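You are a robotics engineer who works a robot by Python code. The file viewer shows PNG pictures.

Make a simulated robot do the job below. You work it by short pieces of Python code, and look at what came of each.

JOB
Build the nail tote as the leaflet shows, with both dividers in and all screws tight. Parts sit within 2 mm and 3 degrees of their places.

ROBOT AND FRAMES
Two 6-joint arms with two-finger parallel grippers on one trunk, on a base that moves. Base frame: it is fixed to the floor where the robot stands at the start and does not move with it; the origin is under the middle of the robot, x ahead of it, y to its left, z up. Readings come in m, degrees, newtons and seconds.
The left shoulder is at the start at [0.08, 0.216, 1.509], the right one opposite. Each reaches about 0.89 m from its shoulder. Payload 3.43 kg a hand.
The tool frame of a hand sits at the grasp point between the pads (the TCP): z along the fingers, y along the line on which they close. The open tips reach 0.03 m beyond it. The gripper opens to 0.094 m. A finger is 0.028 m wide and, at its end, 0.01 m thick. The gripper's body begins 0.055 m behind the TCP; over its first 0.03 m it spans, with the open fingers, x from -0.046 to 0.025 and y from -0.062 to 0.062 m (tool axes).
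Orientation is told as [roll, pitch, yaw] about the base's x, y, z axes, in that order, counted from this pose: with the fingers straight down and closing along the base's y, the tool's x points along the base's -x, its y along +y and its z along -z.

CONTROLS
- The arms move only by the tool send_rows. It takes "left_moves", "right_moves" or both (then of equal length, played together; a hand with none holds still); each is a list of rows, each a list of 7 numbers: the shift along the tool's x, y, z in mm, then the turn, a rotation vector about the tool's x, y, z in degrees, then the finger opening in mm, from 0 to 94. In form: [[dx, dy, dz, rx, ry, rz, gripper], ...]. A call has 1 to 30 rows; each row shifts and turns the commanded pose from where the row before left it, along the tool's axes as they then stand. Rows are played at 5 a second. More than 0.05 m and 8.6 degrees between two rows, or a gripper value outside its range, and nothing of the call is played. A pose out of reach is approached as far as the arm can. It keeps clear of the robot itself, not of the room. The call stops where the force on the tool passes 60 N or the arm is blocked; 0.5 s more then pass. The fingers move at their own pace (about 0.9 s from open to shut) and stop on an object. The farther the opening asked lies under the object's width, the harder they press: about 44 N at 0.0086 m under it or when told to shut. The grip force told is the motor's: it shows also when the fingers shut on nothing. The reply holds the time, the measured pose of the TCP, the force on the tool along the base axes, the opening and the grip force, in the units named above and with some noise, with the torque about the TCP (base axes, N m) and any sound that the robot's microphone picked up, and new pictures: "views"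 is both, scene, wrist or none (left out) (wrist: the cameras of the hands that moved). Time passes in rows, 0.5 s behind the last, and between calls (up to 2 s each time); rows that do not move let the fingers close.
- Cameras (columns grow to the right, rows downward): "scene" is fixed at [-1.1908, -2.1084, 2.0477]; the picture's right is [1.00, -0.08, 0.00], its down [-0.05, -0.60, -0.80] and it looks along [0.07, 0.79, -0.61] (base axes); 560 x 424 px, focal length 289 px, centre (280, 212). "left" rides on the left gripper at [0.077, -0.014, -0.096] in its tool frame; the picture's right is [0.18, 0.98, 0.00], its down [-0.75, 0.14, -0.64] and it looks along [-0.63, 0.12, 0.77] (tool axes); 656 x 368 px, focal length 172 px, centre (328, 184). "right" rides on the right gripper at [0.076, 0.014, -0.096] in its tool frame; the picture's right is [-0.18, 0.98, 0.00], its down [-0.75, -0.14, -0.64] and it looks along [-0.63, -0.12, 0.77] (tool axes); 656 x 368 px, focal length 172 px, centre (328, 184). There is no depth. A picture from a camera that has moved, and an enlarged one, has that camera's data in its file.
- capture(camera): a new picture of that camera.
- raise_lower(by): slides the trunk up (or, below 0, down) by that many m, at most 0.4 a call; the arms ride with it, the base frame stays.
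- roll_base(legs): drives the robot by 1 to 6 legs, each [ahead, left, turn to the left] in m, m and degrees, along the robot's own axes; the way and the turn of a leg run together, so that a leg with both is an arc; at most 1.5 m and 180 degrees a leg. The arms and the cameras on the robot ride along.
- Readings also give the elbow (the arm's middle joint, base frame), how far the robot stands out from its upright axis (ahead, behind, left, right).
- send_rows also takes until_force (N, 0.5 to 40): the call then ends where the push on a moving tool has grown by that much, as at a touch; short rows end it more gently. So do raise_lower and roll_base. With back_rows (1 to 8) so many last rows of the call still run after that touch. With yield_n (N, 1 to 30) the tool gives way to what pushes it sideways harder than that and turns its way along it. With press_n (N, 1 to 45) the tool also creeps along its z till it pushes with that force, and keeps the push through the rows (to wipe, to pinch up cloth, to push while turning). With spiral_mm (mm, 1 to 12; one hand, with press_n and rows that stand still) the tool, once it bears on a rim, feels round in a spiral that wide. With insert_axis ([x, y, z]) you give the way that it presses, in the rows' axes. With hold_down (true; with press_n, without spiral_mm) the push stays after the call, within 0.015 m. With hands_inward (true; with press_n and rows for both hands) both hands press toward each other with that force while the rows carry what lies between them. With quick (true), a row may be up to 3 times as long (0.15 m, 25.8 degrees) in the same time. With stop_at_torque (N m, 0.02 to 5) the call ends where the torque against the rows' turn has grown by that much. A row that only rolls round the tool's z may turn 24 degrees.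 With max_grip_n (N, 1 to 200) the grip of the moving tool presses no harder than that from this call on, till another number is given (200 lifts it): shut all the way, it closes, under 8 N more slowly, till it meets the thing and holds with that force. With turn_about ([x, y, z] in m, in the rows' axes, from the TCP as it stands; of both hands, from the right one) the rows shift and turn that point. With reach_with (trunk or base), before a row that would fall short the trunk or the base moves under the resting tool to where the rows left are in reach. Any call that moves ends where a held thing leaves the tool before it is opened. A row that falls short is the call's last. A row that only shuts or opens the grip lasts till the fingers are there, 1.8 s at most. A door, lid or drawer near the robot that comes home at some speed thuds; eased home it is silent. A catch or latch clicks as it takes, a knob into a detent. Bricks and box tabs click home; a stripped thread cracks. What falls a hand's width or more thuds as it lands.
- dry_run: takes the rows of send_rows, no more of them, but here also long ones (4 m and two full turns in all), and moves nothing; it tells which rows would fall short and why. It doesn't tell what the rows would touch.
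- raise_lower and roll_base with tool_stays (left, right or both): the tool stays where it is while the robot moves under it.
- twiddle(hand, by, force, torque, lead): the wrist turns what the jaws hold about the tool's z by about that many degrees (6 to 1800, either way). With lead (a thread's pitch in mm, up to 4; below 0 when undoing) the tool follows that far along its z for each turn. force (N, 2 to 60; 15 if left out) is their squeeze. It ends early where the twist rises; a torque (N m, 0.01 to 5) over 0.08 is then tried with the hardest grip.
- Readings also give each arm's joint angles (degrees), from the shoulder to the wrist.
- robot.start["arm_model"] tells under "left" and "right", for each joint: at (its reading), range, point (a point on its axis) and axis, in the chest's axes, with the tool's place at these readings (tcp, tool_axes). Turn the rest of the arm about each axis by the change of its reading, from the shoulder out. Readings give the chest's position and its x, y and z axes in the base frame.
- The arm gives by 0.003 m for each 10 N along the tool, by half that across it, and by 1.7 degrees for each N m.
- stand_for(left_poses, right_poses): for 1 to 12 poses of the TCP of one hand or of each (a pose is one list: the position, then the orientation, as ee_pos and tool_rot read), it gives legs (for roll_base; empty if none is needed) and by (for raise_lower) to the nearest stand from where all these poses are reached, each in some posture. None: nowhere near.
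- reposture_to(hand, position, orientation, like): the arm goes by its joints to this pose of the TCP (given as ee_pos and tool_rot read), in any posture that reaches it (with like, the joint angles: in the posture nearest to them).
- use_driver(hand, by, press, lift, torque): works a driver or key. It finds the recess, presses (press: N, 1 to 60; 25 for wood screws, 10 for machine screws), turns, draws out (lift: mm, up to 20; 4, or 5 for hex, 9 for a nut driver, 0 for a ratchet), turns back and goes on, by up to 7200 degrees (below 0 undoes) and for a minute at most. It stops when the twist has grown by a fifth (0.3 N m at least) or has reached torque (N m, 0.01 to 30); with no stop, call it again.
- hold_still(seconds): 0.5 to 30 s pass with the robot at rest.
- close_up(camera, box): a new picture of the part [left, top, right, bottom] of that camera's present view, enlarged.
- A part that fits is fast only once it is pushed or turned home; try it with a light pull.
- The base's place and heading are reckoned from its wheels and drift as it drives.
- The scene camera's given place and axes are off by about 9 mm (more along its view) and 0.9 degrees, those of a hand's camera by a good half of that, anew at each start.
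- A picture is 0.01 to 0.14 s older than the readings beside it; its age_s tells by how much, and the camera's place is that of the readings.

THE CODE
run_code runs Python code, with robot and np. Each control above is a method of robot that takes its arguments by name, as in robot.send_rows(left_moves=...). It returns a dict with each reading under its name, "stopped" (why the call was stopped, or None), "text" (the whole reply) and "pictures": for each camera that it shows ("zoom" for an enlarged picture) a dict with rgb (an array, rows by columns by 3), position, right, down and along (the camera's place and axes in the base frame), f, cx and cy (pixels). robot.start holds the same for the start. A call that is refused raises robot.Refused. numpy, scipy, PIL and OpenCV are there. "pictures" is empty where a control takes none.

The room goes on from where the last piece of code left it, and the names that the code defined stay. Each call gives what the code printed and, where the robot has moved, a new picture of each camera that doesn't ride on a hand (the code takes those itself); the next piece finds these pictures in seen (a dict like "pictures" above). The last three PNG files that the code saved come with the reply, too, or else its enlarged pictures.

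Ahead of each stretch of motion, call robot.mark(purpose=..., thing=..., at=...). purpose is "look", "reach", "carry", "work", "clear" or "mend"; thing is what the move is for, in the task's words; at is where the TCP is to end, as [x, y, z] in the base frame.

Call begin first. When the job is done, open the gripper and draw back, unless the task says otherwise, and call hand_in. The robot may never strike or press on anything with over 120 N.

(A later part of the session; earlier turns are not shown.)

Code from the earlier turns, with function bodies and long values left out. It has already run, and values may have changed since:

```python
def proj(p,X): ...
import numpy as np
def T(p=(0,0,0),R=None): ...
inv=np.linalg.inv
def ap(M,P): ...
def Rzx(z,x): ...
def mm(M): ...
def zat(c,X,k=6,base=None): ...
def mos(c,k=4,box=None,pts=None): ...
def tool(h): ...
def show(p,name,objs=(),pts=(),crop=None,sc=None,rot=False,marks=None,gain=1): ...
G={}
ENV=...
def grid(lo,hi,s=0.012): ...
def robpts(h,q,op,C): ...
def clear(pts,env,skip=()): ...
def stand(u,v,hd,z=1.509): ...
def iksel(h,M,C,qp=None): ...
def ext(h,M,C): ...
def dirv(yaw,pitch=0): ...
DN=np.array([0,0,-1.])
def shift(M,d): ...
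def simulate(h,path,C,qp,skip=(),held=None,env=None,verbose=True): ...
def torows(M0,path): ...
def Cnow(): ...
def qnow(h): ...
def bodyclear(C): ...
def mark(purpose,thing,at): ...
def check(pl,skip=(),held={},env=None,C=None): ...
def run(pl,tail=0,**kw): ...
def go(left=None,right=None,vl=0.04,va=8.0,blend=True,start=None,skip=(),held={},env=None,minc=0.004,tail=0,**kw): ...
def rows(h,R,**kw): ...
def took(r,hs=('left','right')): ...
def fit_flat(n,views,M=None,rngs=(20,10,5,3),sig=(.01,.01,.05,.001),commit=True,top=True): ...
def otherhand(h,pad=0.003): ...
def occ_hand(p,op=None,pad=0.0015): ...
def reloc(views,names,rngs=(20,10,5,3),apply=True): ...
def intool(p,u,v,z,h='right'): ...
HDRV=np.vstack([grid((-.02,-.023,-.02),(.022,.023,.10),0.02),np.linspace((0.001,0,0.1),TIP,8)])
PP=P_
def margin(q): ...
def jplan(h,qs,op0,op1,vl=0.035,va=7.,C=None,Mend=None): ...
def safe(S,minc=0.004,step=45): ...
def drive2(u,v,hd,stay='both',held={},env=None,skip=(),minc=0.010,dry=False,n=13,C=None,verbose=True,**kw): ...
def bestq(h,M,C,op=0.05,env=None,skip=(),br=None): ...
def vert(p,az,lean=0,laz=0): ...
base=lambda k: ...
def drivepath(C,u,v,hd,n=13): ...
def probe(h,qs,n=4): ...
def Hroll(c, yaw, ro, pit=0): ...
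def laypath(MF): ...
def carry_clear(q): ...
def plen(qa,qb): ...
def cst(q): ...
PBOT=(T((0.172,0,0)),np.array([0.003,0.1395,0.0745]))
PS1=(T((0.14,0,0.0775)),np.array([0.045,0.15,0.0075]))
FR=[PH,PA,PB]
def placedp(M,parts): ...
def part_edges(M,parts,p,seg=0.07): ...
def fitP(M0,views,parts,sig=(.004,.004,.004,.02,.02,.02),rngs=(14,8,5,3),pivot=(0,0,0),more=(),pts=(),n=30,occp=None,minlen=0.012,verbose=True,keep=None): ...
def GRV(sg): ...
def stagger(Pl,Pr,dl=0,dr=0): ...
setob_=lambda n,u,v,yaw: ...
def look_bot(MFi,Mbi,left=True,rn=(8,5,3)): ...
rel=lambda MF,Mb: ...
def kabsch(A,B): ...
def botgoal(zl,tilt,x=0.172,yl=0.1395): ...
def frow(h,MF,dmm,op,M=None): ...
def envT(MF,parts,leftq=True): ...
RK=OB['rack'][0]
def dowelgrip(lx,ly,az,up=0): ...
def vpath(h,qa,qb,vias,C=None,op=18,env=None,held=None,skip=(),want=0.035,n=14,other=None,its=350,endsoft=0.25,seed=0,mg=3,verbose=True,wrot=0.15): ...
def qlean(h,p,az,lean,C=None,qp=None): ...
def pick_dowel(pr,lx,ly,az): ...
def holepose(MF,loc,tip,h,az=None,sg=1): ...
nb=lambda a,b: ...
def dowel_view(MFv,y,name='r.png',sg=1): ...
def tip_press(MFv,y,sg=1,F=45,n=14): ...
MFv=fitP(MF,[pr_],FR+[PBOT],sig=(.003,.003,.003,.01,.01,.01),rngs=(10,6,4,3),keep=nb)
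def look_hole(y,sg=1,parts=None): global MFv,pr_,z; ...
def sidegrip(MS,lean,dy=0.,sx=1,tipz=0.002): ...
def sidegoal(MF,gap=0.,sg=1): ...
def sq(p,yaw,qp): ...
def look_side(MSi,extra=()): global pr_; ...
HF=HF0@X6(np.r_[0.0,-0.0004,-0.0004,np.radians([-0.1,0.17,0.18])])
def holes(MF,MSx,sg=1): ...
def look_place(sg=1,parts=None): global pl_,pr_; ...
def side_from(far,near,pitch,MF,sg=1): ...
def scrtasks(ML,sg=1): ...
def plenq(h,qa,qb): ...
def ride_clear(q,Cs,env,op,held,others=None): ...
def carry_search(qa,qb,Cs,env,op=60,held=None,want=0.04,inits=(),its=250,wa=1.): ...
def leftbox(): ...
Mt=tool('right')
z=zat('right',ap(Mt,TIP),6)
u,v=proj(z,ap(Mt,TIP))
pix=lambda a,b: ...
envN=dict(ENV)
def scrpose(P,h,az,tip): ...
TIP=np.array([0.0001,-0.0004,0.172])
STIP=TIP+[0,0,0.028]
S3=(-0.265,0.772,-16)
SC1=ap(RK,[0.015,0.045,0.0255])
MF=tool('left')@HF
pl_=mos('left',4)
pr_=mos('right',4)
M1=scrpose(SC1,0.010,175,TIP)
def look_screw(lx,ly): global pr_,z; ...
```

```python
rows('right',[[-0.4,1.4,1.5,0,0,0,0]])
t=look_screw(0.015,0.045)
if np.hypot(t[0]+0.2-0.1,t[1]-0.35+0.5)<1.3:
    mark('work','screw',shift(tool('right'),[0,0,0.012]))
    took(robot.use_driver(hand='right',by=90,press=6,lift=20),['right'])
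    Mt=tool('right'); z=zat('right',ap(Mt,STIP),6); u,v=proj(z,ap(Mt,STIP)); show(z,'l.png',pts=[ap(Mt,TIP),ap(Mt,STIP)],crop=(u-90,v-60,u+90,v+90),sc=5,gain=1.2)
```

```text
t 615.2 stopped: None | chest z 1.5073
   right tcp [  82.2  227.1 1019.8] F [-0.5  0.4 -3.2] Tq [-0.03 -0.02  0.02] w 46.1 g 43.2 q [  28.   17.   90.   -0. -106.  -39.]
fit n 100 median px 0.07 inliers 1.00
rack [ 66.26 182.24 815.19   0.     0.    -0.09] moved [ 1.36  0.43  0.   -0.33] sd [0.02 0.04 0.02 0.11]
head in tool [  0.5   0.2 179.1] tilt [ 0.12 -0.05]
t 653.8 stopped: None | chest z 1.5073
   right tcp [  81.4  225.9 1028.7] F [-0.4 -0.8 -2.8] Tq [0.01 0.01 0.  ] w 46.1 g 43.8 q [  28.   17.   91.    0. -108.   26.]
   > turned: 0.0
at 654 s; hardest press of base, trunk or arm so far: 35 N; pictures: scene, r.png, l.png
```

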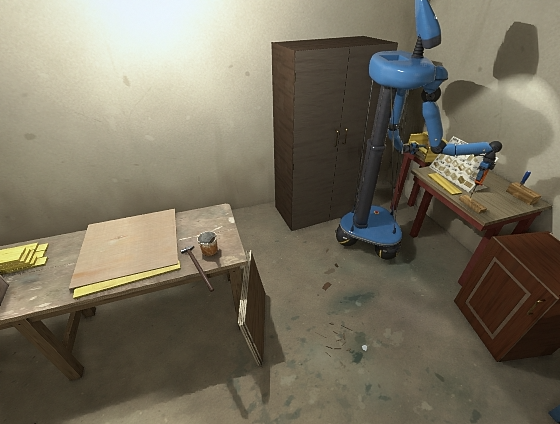

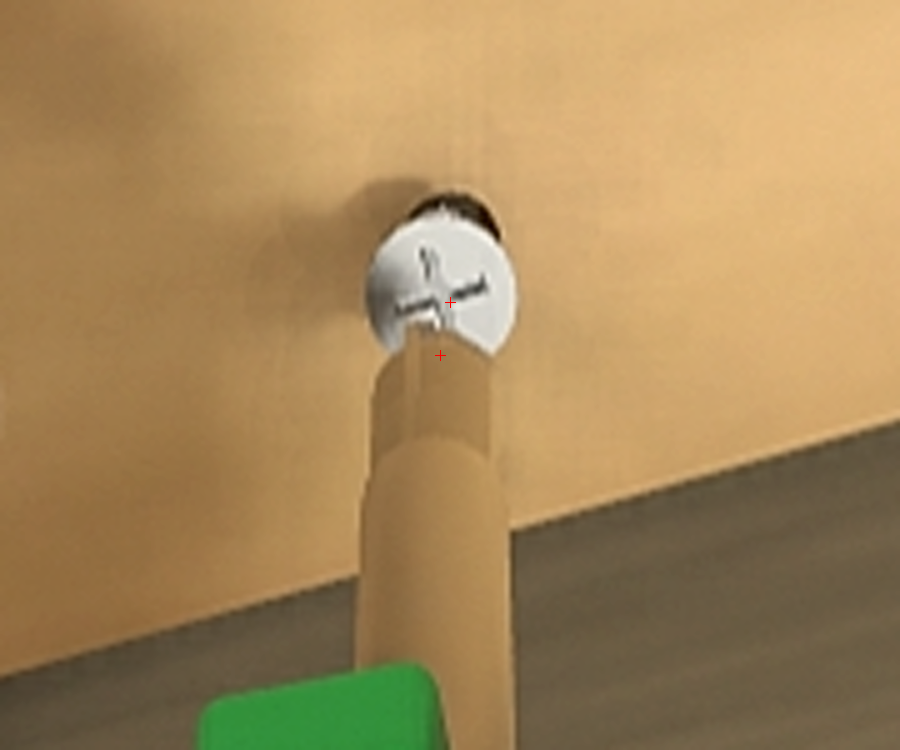

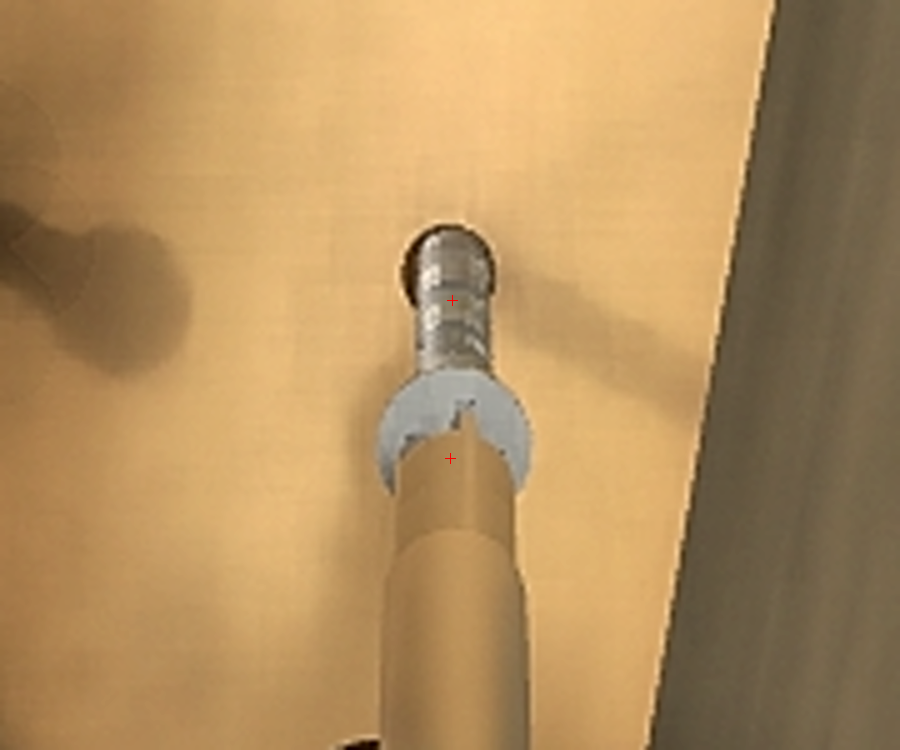

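```python
STIP=np.array([0.0015,-0.0003,0.200]); MF=tool('left')@HF; C=Cnow(); envD={**envT(MF,FR+[PBOT,PS1]),**leftbox()}
HSC2=np.vstack([grid((-.022,-.023,0),(.022,.023,.075),0.025),np.linspace((0,0,0.08),(0,0,0.2),9)])
def plan_screw_carry(Mend,vias,up=0.02,want=0.03,its=350):
    M=tool('right'); Mu=shift(M,[0,0,up]); qa=iksel('right',Mu,C,qnow('right')); qb=iksel('right',Mend,C,qa); print(np.round(qa),np.round(qb))
    c,Q=vpath('right',qa,qb,vias,env=envD,held=HSC2,op=46,want=want,its=its,n=16,mg=2,skip=('rack',))
    pj=jplan('right',Q,0,0,vl=0.035,va=5.5); P=[(shift(M,[0,0,up*0.35]),0),(Mu,0)]+pj[1]['right']; pl=({'right':M},{'right':P})
    S=simulate('right',[(a,46) for a,_ in P],C,qnow('right'),held=HSC2,env=envD,skip=('rack',))
    for q,(M_,_) in zip(S['qs'],P): print(np.round(ap(M_,STIP),3),'lean',round(np.degrees(np.arccos(-M_[2,2]))),round(margin(q),1),clear({**robpts('right',q,0.046,C),'held':(ap(M_,HSC2),0)},envD))
    print(robot.dry_run(right_moves=torows(M,P)[:30])['text']); return pl
def qtip(p,az,lean,qp=None):
    S=ap(C,[0.0797,-0.2156,0]); la=np.degrees(np.arctan2(p[1]-S[1],p[0]-S[0])); M=vert((0,0,0),az,lean,la); return iksel('right',shift(M,np.array(p)-ap(M,STIP)),C,qnow('right') if qp is None else qp)
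def sidehole(MF,y,h,az,sg=1): return holepose(MF,[0.115,y,0.085*sg],STIP,h,az,sg)
Mn=sidehole(MF,-0.1425,0.011,178)
pl=plan_screw_carry(Mn,[qtip((0.12,0.5,0.88),135,18),qtip((0.19,0.75,0.97),165,18)])
```

```text
[  28.   18.   94.    0. -111.   27.] [ -41.   54.   52.    0. -107.   27.]
vpath cost 1.100 ends 0.049 0.011
right 30 rows; margin 2.1 (21, array([ -52.,   23.,  107.,  -14., -101.,   55.])) max step 9 ext 0.643 clear (0.011, ('held', 't4'), 29) end q [ -41.   54.   52.    0. -107.   27.]
[0.081 0.228 0.836] lean 0 5.9 (-0.0143, ('held', 'rack'))
[0.081 0.228 0.849] lean 0 3.8 (-0.0013, ('held', 'rack'))
[0.092 0.241 0.847] lean 1 4.7 (-0.0028, ('held', 'rack'))
[0.111 0.268 0.846] lean 4 6.6 (0.0098, ('held', 'rack'))
[0.128 0.297 0.847] lean 7 8.6 (0.0337, ('held', 'rack'))
[0.142 0.327 0.851] lean 10 10.5 (0.0454, ('held', 'side1'))
[0.155 0.36  0.858] lean 14 12.5 (0.0421, ('held', 'leaf'))
[0.164 0.393 0.868] lean 17 14.4 (0.0378, ('held', 'leaf'))
[0.172 0.427 0.881] lean 20 15.0 (0.0369, ('held', 'leaf'))
[0.177 0.462 0.896] lean 23 15.7 (0.0392, ('held', 'leaf'))
[0.18  0.497 0.914] lean 26 13.5 (0.0442, ('held', 'leaf'))
[0.183 0.533 0.934] lean 29 9.4 (0.0512, ('held', 'leaf'))
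[0.186 0.571 0.956] lean 32 6.0 (0.0586, ('held', 'leaf'))
[0.191 0.61  0.977] lean 35 3.8 (0.0631, ('held', 'leaf'))
[0.203 0.648 0.993] lean 37 3.8 (0.0602, ('held', 'leaf'))
[0.22  0.683 1.003] lean 39 6.0 (0.0501, ('held', 'leaf'))
[0.238 0.714 1.01 ] lean 39 9.6 (0.0365, ('held', 'leaf'))
[0.257 0.742 1.014] lean 39 7.0 (0.0223, ('held', 'leaf'))
[0.275 0.768 1.017] lean 38 3.7 (0.0314, ('held', 'leaf'))
[0.293 0.793 1.02 ] lean 37 4.1 (0.0535, ('held', 'leaf'))
[0.309 0.815 1.022] lean 35 2.7 (0.0607, ('held', 't4'))
[0.325 0.835 1.022] lean 32 2.1 (0.06, ('held', 't4'))
[0.337 0.847 1.016] lean 28 2.4 (0.0546, ('held', 't4'))
[0.344 0.85  1.008] lean 23 3.5 (0.0469, ('held', 't4'))
[0.347 0.847 1.   ] lean 19 4.9 (0.0385, ('held', 't4'))
[0.346 0.841 0.992] lean 15 6.5 (0.0302, ('held', 't4'))
[0.343 0.832 0.984] lean 11 8.2 (0.0226, ('held', 't4'))
[0.338 0.822 0.978] lean 6 9.0 (0.0164, ('held', 't4'))
[0.329 0.811 0.974] lean 2 8.6 (0.0122, ('held', 't4'))
[0.324 0.805 0.973] lean 0 8.4 (0.011, ('held', 't4'))
every row is in reach
at 654 s; hardest press of base, trunk or arm so far: 35 N; pictures: scene
```

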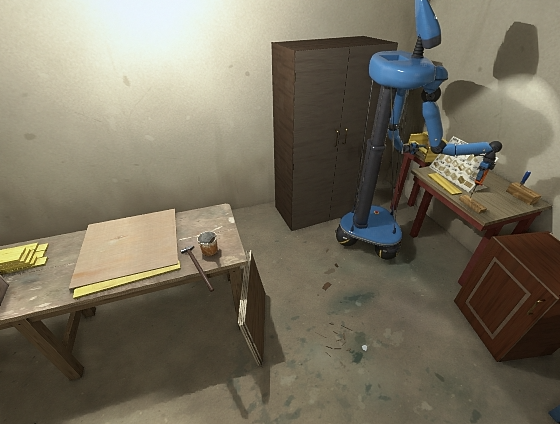

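```python
mark('carry','screw',Mn); run(pl)
def look_shole(y,sg=1,parts=None):
    global pr_,z,MFv
    pr_=mos('right',4); Mt=pr_['WO']@pr_['toolO']; pr_['occ']=occ_hand(pr_)+otherhand('left')+[(Mt@T((0,0,0.03)),np.array([0.025,0.026,0.09])),(Mt@T((0,0,0.16)),np.array([0.005,0.005,0.042]))]
    MF=tool('left')@HF; MFv=fitP(MF,[pr_],parts or FR+[PS1],sig=(.003,.003,.003,.01,.01,.01),rngs=(10,6,4,3)); show(pr_,'l.png',objs=placedp(MFv,parts or FR+[PS1]))
    P=ap(MFv,[0.115,y,0.085*sg]); z=zat('right',P,6); u,v=proj(z,P); show(z,'r.png',pts=[P,ap(Mt,STIP),ap(Mt,STIP-[0,0,0.03])],crop=(u-90,v-50,u+90,v+100),sc=5,gain=1.1); t=ap(inv(Mt),P)*1000
    print('hole in tool',np.round(t,1),'axis',np.round(np.degrees(Mt[:3,:3].T@MFv[:3,2])[:2]*sg,2)); return t
t=look_shole(-0.1425)
```

```text
t 660.3 stopped: None | chest z 1.5073
   right tcp [ 326.1  803.5 1175.5] F [-1.   0.3 -3.7] Tq [ 0.01 -0.01  0.02] w 46.1 g 43.6 q [ -41.   53.   54.    0. -107.   27.]
fit n 577 median px 0.14 inliers 0.88
  delta [-0.85 -0.7   0.61  0.06  0.12  0.21] sd [0.02 0.02 0.05 0.02 0.02 0.01] 
hole in tool [  1.7   1.2 213.1] axis [-0.32  0.08]
at 660 s; hardest press of base, trunk or arm so far: 35 N; pictures: scene, l.png, r.png
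```

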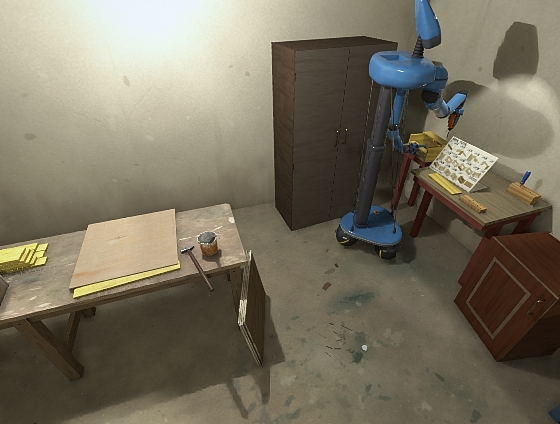

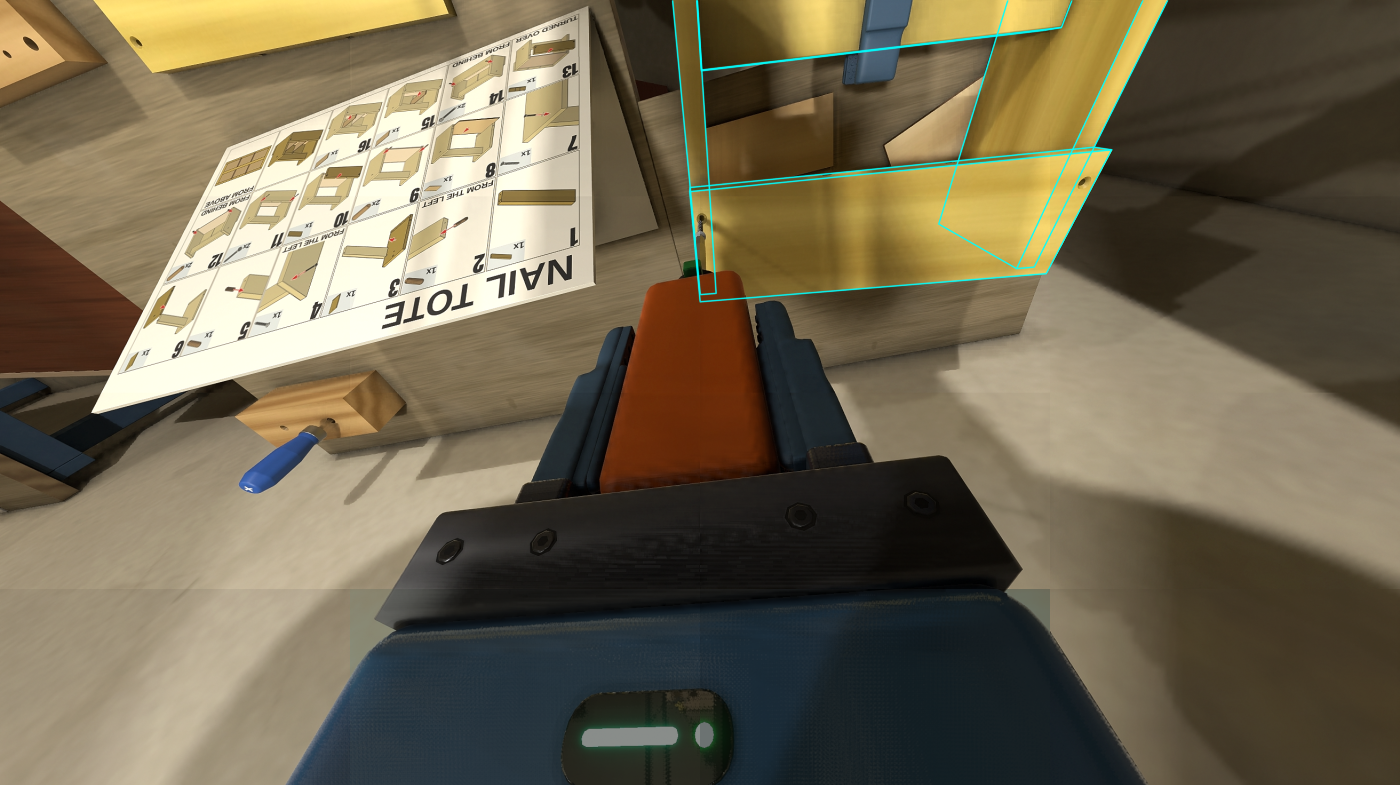

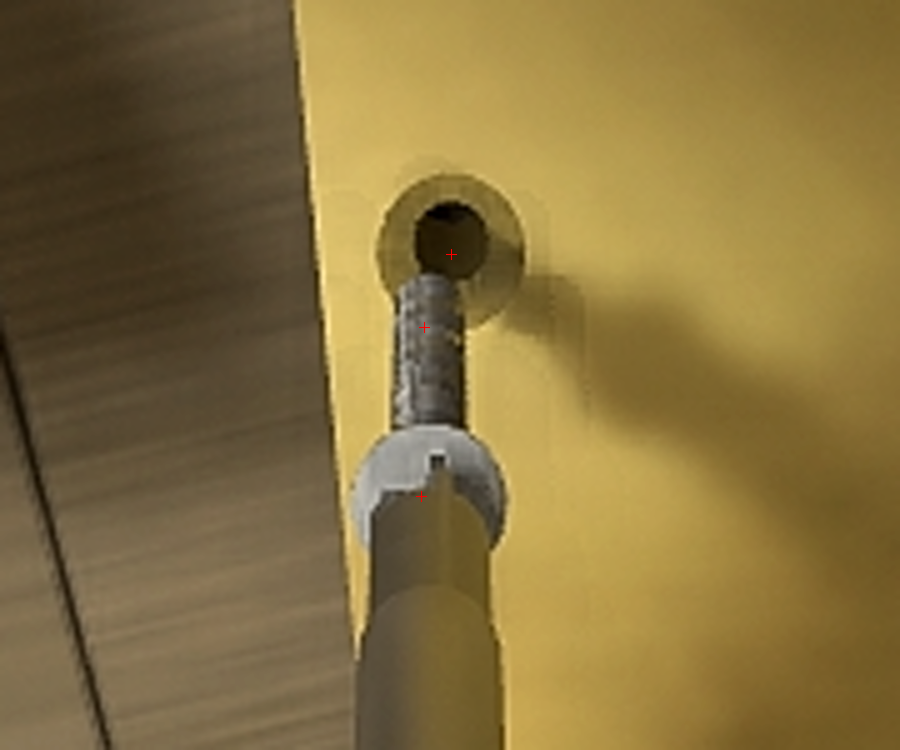

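```python
STIP=np.array([0.002,0.0001,0.200])
rows('right',[[-0.2,0.9,4,0,0,0,0]]); t=look_shole(-0.1425)
if np.hypot(t[0]-2,t[1]-0.1)<1.3:
    mark('work','screw',shift(tool('right'),[0,0,-0.038]))
    took(robot.use_driver(hand='right',by=3600,press=25,lift=15))
    t=look_shole(-0.1425); PP('MF',tool('left')@HF)
```

```text
t 661.6 stopped: None | chest z 1.5073
   right tcp [ 325.8  804.6 1171.4] F [ 1.4  0.5 -3.3] Tq [-0.01  0.    0.02] w 46.1 g 43.7 q [ -41.   53.   54.    0. -107.   26.]
fit n 575 median px 0.15 inliers 0.88
  delta [-1.07 -0.81  0.38 -0.05  0.18  0.28] sd [0.02 0.02 0.05 0.02 0.02 0.01] 
hole in tool [  0.7   0.9 209.2] axis [-0.25  0.02]
at 662 s; hardest press of base, trunk or arm so far: 35 N; pictures: scene, l.png, r.png
```

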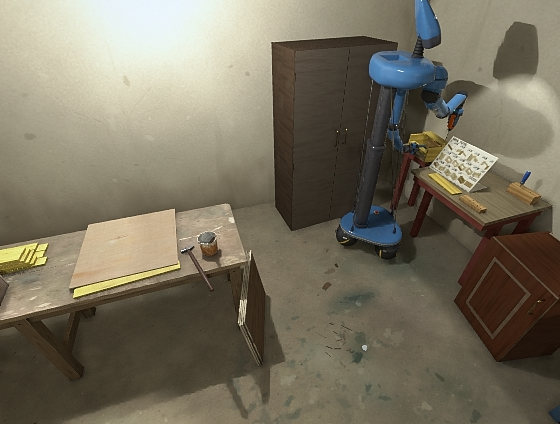

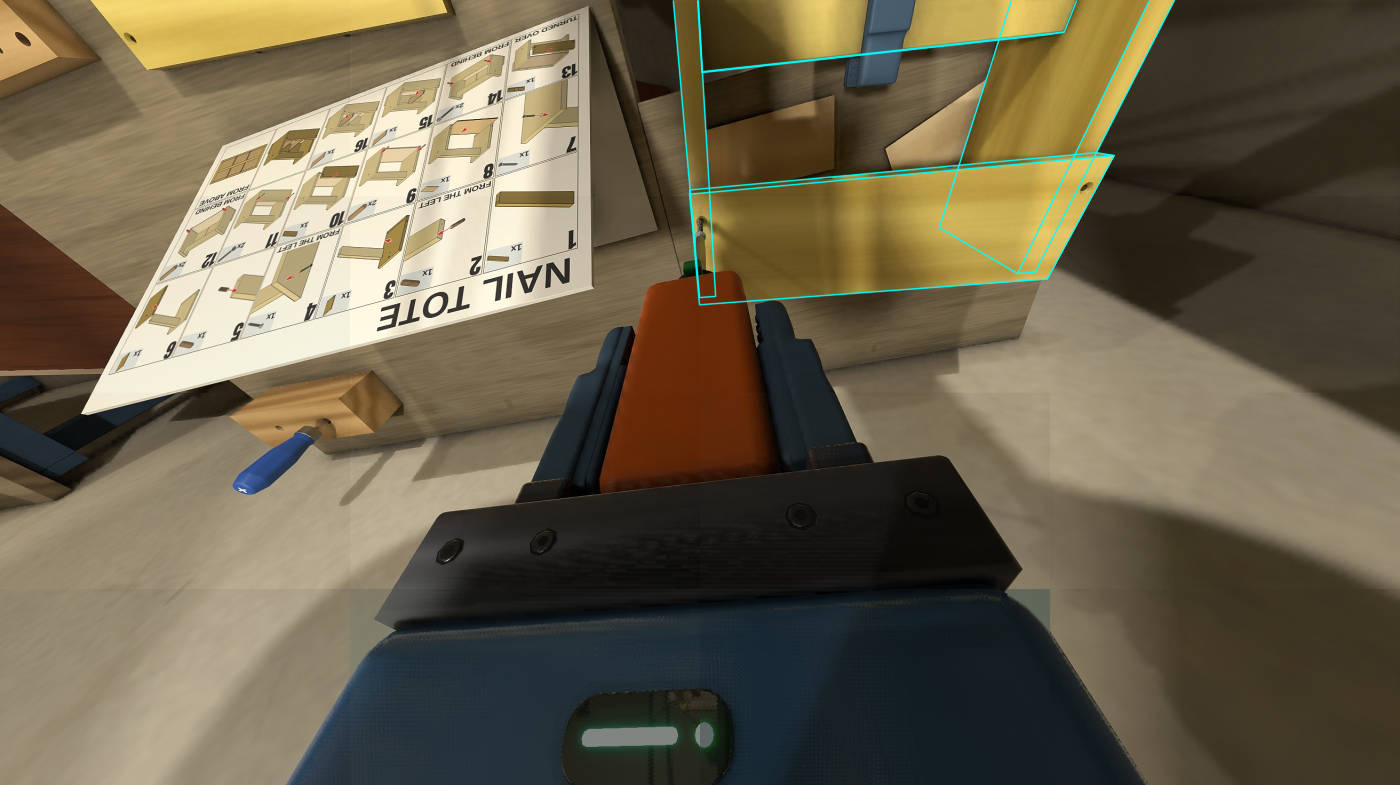

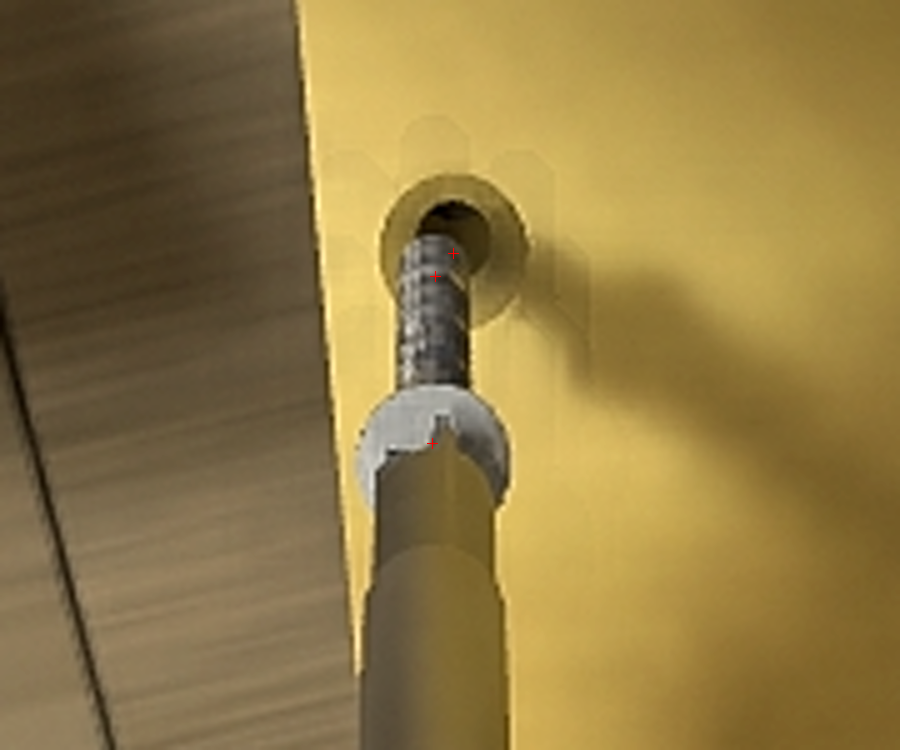

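```python
mark('work','screw',shift(tool('right'),[0,0,-0.038]))
took(robot.use_driver(hand='right',by=3600,press=25,lift=15))
t=look_shole(-0.1425); PP('MF',tool('left')@HF)
```

```text
t 690.5 stopped: the driver has come to a stand: the screw is home, or wants a harder push | chest z 1.5073
   left tcp [244.6 960.4 877.9] F [-0.7  0.6 -4.1] Tq [0.04 0.17 0.01] w 22.0 g 43.5 q [ 28.  -7.  48. -26.  52. -74.]
   right tcp [ 326.4  804.9 1130.9] F [-0.3 -1.2 -3.1] Tq [-0.03 -0.08 -0.02] w 46.1 g 43.9 q [ -41.   52.   48.    0. -101.   25.]
   > turned: 0.0
fit n 547 median px 0.16 inliers 0.88
  delta [-1.03 -0.53 -0.37  0.09  0.19  0.31] sd [0.01 0.02 0.05 0.02 0.02 0.01] 
hole in tool [  1.9   0.1 169.5] axis [-0.33  0.05]
MF p [230.5 963.4 877.9] x [ 0.989 -0.148 -0.007] y [ 0.148  0.989 -0.001] z [0.007 0.    1.   ]
at 691 s; hardest press of base, trunk or arm so far: 35 N; pictures: scene, l.png, r.png
```

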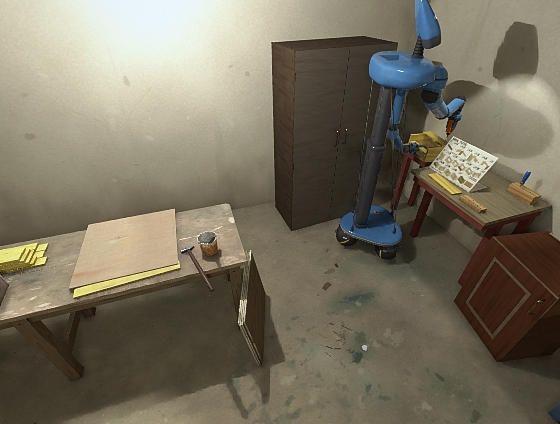

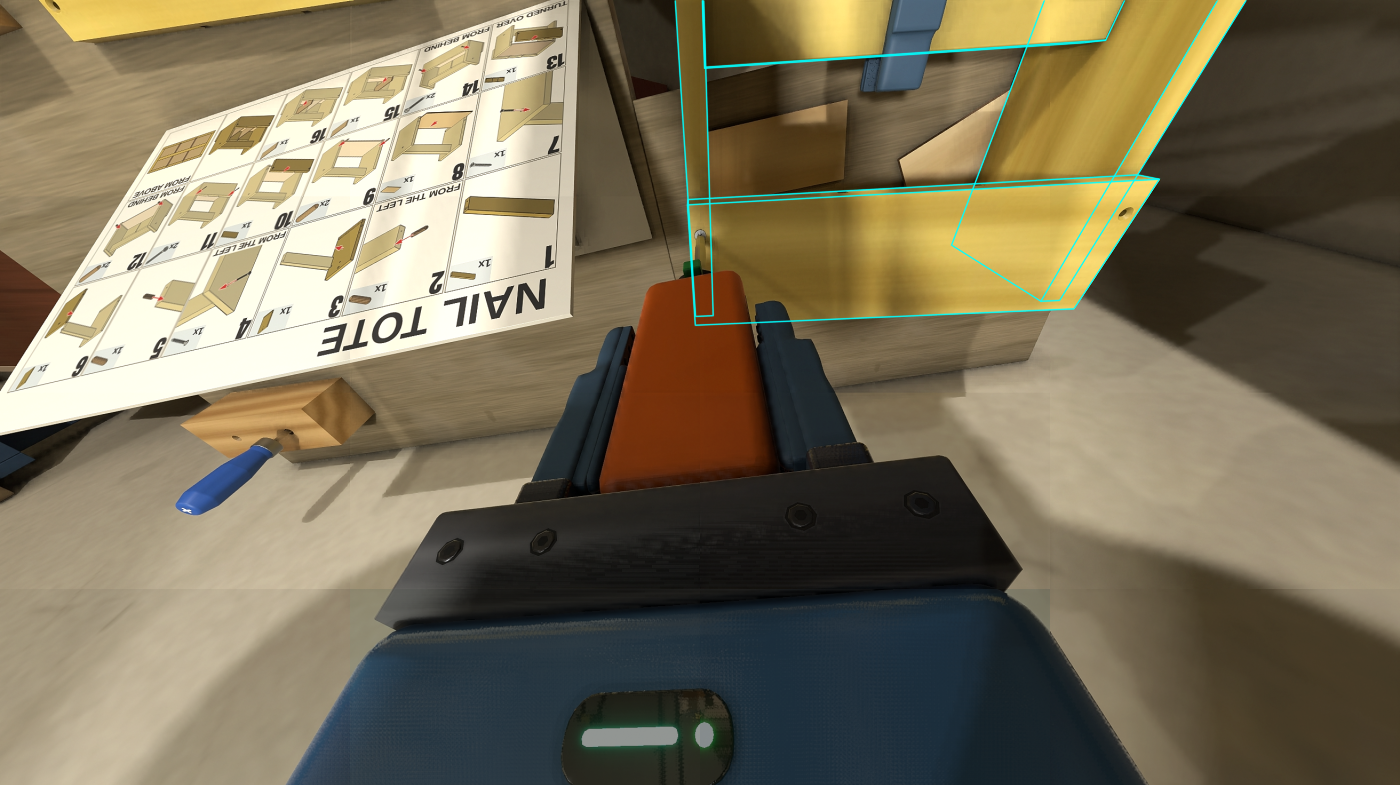

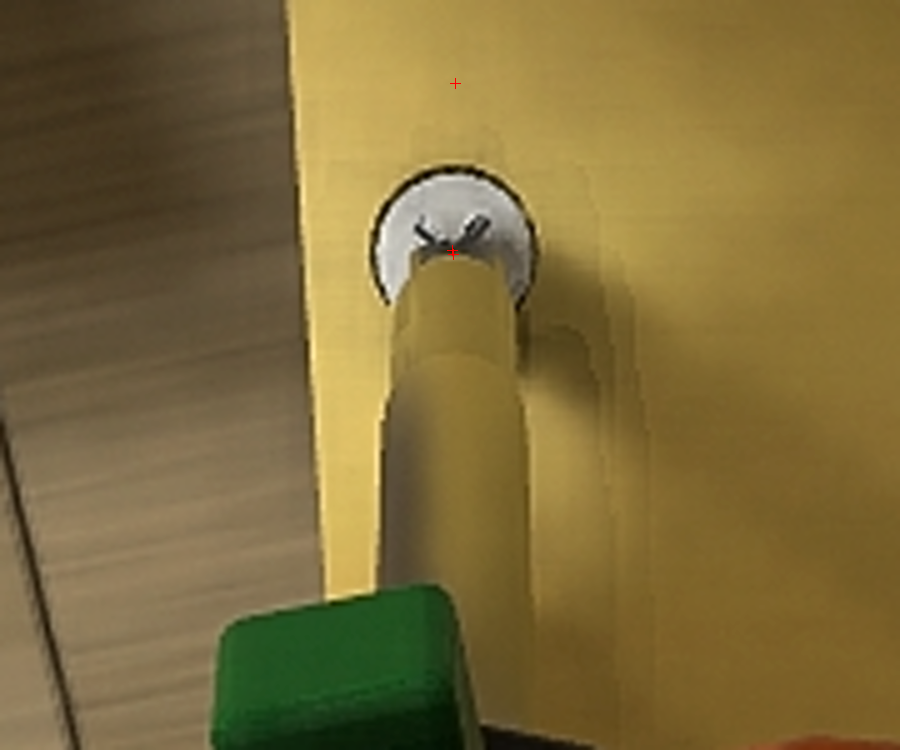

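```python
import inspect, time, types
import dis, io, contextlib
np.set_printoptions(precision=4,suppress=True,linewidth=200)
print(G.keys())
for k,v in ENV.items(): print(k, mm(v[0]), v[1])
print('tool r',mm(tool('right')),'tool l',mm(tool('left')))
print('MF',mm(MF), mm(tool('left')@HF))
print(qnow('right'),qnow('left'))
print(Cnow())
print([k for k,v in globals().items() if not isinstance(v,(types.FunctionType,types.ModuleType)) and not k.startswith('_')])
```

```text
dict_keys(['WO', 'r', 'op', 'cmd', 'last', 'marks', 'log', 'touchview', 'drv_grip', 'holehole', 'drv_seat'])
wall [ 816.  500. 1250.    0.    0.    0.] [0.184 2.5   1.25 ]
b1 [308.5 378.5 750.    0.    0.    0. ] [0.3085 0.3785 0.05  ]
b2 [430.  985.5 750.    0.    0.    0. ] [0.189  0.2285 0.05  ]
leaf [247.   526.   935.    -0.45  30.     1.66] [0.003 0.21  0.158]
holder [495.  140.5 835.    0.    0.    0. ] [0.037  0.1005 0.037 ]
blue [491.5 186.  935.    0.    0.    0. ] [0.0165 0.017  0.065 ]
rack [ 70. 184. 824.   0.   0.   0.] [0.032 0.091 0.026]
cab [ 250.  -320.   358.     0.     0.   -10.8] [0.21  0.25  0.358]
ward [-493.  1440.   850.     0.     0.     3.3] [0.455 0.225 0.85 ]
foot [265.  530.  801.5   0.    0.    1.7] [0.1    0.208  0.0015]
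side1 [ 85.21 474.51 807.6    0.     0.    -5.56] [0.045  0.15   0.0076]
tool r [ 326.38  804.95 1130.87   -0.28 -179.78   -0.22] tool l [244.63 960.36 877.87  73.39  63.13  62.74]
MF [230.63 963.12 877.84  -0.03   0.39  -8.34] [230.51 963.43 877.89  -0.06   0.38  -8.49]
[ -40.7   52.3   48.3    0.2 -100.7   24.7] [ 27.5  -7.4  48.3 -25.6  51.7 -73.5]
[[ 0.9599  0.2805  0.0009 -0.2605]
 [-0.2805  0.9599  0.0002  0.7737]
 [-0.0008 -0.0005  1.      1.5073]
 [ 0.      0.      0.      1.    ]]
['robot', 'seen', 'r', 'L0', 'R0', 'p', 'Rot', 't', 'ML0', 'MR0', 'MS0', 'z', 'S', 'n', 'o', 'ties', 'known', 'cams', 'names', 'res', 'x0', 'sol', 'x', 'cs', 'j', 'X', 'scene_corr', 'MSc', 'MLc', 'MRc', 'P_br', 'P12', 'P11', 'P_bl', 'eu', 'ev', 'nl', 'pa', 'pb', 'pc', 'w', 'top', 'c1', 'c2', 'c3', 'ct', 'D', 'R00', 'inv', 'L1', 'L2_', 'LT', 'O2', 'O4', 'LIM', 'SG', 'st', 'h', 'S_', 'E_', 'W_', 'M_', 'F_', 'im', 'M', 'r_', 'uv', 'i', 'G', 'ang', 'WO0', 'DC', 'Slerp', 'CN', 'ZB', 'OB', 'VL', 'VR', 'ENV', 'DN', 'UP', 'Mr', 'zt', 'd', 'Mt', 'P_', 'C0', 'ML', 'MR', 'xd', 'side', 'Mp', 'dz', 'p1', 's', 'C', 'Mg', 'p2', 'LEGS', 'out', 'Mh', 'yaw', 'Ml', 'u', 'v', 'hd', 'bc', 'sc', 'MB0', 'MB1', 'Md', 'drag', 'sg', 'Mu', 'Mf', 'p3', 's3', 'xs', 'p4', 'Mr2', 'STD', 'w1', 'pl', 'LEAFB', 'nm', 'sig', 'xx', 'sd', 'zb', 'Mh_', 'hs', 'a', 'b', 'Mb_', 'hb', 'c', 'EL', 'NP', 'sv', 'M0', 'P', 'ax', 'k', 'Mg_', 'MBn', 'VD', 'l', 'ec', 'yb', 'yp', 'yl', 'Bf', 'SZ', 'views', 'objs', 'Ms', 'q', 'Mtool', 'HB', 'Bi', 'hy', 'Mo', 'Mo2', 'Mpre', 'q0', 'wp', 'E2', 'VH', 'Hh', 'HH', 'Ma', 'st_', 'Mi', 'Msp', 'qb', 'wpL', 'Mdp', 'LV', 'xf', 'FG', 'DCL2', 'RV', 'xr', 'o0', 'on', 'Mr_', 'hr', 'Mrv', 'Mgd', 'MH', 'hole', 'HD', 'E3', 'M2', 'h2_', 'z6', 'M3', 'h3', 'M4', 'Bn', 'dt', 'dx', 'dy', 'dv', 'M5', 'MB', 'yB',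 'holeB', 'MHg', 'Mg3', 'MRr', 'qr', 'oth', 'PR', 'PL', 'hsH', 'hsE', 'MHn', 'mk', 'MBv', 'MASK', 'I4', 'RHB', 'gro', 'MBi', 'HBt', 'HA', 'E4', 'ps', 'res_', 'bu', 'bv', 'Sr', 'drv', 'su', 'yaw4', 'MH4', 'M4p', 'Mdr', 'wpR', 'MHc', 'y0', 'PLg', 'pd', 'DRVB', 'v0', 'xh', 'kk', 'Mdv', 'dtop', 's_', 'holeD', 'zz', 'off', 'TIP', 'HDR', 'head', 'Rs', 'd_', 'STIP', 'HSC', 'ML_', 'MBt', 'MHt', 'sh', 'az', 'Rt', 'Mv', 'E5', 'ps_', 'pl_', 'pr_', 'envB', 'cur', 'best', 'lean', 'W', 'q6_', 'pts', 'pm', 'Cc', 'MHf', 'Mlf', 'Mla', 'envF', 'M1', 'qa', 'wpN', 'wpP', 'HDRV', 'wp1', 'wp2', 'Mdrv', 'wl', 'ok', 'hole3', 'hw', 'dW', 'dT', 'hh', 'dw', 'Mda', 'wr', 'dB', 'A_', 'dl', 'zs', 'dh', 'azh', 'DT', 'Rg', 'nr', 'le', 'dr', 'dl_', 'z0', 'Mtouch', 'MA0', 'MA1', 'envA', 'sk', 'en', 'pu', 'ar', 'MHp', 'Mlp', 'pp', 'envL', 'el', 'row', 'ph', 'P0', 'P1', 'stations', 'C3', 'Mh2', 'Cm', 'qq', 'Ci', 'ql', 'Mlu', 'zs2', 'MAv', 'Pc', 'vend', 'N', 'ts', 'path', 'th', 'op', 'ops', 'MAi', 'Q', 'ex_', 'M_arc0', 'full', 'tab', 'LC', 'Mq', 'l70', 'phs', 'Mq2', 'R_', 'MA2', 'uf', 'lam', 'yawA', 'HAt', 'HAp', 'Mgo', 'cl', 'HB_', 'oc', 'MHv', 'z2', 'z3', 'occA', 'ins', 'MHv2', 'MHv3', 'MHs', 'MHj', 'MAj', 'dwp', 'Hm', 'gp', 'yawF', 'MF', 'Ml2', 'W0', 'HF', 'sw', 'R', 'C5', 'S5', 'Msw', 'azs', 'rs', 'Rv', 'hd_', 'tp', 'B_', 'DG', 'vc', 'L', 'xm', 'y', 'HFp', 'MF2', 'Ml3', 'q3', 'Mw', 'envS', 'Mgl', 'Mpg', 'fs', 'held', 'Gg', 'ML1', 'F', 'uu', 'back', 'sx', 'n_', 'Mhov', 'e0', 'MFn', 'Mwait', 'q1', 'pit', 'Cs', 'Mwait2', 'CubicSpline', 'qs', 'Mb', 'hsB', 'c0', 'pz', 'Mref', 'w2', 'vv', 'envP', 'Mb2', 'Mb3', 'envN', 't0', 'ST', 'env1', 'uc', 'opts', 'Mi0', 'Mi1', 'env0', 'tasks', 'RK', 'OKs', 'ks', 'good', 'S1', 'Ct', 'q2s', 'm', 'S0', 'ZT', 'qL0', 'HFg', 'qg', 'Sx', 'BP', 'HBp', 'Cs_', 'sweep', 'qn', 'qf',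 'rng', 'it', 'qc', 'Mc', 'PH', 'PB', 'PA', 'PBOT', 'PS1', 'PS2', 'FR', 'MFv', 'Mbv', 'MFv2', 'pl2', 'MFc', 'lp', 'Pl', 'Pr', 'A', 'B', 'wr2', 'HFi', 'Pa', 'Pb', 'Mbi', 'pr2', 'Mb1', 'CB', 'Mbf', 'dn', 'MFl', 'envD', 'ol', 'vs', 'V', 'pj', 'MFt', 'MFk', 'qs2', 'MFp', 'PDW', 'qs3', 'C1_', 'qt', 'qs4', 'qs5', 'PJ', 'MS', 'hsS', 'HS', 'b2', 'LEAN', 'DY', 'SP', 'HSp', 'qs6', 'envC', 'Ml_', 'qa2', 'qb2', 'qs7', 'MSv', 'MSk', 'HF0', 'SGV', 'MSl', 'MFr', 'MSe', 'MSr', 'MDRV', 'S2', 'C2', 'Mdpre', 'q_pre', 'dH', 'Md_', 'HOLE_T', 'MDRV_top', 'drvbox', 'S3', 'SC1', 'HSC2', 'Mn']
at 691 s; hardest press of base, trunk or arm so far: 35 N; pictures: none, as the robot has not moved
```

```python
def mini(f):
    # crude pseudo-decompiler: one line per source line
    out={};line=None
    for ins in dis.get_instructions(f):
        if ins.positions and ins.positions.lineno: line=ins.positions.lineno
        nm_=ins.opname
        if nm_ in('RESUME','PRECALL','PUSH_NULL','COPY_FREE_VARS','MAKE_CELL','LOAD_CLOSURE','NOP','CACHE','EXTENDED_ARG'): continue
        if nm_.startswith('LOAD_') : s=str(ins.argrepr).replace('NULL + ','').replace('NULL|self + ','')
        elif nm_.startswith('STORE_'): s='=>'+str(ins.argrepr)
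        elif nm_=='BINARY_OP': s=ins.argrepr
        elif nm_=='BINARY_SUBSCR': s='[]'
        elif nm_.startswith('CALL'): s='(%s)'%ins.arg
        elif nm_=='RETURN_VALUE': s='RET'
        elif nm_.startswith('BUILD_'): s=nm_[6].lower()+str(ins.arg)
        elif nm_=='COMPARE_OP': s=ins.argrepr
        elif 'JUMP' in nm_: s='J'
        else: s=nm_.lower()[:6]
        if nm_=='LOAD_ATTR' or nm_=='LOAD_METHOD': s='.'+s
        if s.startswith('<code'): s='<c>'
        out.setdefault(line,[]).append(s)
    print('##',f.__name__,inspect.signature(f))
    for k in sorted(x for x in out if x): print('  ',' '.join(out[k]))
for f_ in [plan_screw_carry,qtip,scrpose,holepose,look_screw,look_shole,jplan,run,check,safe,vert,qlean]:
    mini(f_)
```

```text
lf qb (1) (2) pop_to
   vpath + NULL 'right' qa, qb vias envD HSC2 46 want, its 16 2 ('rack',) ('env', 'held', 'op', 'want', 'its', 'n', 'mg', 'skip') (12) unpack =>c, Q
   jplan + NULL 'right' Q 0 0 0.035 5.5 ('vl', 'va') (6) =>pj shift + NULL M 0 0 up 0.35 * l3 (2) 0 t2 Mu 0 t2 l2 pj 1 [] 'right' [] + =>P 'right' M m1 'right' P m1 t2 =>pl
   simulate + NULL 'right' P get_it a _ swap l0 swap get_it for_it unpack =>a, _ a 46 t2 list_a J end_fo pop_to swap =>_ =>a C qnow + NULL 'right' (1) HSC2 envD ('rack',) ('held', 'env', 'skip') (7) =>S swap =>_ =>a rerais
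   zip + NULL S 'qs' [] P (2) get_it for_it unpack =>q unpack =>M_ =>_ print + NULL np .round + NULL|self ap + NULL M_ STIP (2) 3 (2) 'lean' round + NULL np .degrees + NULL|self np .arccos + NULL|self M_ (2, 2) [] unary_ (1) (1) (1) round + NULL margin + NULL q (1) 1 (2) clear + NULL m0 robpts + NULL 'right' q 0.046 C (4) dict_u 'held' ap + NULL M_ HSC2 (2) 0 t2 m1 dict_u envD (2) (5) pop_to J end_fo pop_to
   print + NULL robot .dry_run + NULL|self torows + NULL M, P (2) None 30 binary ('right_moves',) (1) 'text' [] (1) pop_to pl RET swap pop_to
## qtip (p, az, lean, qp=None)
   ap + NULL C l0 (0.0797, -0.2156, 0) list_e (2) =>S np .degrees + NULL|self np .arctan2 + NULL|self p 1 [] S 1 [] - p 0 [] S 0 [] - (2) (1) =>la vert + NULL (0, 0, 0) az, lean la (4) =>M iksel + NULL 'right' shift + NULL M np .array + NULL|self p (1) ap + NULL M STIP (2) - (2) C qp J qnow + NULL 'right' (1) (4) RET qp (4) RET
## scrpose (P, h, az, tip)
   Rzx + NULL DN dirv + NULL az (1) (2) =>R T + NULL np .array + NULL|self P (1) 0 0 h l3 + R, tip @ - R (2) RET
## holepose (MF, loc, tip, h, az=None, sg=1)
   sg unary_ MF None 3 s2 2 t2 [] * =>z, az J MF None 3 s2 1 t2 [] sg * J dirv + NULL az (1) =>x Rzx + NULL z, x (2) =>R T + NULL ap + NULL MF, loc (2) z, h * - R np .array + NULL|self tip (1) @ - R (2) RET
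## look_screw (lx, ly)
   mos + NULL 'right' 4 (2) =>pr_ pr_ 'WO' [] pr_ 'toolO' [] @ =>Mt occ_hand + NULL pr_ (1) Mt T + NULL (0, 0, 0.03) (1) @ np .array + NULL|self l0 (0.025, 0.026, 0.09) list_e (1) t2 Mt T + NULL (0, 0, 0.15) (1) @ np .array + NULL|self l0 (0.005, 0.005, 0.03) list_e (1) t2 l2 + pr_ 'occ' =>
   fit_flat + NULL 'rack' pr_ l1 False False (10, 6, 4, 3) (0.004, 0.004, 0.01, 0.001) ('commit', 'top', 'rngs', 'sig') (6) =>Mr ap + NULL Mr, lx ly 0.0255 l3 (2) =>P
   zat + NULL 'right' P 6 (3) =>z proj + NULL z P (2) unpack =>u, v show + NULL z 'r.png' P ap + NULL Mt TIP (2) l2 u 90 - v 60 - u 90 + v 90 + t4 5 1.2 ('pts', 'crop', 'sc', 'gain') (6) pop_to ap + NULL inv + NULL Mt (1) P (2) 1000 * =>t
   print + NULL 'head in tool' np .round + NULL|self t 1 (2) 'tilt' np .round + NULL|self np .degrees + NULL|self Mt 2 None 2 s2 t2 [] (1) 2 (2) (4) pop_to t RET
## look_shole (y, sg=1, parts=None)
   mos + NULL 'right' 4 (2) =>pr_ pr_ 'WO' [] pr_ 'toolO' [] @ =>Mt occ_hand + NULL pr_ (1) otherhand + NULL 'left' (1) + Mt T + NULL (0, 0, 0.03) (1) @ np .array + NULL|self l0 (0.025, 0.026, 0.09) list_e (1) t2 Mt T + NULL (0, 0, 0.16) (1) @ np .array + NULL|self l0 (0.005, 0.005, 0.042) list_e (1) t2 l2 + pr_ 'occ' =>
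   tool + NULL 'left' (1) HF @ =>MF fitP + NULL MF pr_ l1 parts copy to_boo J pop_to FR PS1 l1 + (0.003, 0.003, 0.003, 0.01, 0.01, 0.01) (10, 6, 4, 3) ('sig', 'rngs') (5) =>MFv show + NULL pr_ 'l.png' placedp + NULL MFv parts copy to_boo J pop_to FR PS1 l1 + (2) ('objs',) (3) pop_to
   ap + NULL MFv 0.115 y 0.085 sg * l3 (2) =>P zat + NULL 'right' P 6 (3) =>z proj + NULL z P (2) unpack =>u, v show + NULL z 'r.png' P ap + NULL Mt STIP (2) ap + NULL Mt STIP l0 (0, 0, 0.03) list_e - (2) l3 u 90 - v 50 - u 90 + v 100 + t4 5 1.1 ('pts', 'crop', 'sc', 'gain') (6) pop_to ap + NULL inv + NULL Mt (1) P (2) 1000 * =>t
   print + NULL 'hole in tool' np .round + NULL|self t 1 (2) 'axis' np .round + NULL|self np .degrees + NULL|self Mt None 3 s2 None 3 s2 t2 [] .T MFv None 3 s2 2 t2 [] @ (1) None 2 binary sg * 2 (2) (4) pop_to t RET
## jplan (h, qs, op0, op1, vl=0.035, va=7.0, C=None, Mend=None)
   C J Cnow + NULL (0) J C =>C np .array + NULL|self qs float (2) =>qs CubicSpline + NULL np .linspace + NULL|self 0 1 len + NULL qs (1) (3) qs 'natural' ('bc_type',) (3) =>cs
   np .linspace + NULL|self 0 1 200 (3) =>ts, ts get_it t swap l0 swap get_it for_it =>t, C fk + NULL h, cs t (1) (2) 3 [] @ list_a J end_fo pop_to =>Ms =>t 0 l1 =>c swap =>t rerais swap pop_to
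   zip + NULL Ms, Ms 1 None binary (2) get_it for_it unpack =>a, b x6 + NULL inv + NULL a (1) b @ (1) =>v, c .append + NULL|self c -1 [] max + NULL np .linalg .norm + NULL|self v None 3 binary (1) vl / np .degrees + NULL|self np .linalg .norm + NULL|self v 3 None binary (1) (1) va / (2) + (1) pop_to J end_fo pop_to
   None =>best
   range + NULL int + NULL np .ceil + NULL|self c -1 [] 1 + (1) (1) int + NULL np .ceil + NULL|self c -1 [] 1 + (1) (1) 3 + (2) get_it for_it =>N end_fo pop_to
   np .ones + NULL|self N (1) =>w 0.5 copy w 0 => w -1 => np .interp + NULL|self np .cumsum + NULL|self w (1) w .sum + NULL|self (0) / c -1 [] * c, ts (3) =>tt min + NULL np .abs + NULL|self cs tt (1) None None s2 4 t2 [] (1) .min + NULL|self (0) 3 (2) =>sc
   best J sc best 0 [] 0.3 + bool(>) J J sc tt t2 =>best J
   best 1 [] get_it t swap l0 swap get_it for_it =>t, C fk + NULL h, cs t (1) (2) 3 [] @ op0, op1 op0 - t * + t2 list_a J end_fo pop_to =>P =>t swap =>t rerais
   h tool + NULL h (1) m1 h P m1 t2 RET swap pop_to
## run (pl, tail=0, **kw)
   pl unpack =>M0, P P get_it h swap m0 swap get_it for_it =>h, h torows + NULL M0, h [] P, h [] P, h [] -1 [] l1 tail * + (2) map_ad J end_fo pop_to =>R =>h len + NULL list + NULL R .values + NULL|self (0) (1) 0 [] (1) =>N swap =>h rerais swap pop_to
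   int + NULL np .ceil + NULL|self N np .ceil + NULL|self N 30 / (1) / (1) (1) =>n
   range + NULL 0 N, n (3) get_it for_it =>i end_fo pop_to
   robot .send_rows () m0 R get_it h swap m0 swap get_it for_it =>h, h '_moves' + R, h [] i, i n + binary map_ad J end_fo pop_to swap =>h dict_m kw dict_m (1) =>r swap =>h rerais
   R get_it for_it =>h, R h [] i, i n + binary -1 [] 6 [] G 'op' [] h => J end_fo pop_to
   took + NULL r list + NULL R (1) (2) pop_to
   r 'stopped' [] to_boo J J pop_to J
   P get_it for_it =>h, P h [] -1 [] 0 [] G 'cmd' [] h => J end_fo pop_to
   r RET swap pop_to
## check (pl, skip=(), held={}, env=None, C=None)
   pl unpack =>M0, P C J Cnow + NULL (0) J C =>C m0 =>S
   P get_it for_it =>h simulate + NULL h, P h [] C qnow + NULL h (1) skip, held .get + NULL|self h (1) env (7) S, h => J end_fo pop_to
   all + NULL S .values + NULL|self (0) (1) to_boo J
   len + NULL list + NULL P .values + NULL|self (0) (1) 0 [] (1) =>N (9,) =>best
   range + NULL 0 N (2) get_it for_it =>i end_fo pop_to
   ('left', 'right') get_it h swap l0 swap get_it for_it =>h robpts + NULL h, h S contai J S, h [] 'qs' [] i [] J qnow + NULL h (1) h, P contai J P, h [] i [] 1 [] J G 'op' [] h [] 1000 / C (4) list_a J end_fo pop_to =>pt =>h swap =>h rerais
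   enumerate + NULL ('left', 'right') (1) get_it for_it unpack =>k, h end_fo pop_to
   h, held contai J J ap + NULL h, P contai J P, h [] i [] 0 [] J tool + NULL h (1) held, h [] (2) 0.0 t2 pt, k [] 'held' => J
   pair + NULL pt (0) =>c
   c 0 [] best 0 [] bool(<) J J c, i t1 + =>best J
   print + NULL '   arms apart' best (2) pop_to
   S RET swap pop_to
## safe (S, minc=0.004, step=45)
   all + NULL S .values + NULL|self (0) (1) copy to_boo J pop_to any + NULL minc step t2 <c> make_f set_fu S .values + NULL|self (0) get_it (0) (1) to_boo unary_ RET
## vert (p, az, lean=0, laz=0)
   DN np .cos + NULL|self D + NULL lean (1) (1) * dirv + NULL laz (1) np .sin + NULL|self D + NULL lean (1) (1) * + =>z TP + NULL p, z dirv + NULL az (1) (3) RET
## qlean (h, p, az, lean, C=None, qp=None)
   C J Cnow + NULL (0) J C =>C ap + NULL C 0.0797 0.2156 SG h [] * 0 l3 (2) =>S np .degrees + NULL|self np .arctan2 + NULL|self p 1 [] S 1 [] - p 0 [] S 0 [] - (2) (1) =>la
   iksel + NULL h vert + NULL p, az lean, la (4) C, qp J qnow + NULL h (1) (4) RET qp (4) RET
at 691 s; hardest press of base, trunk or arm so far: 35 N; pictures: none, as the robot has not moved
```

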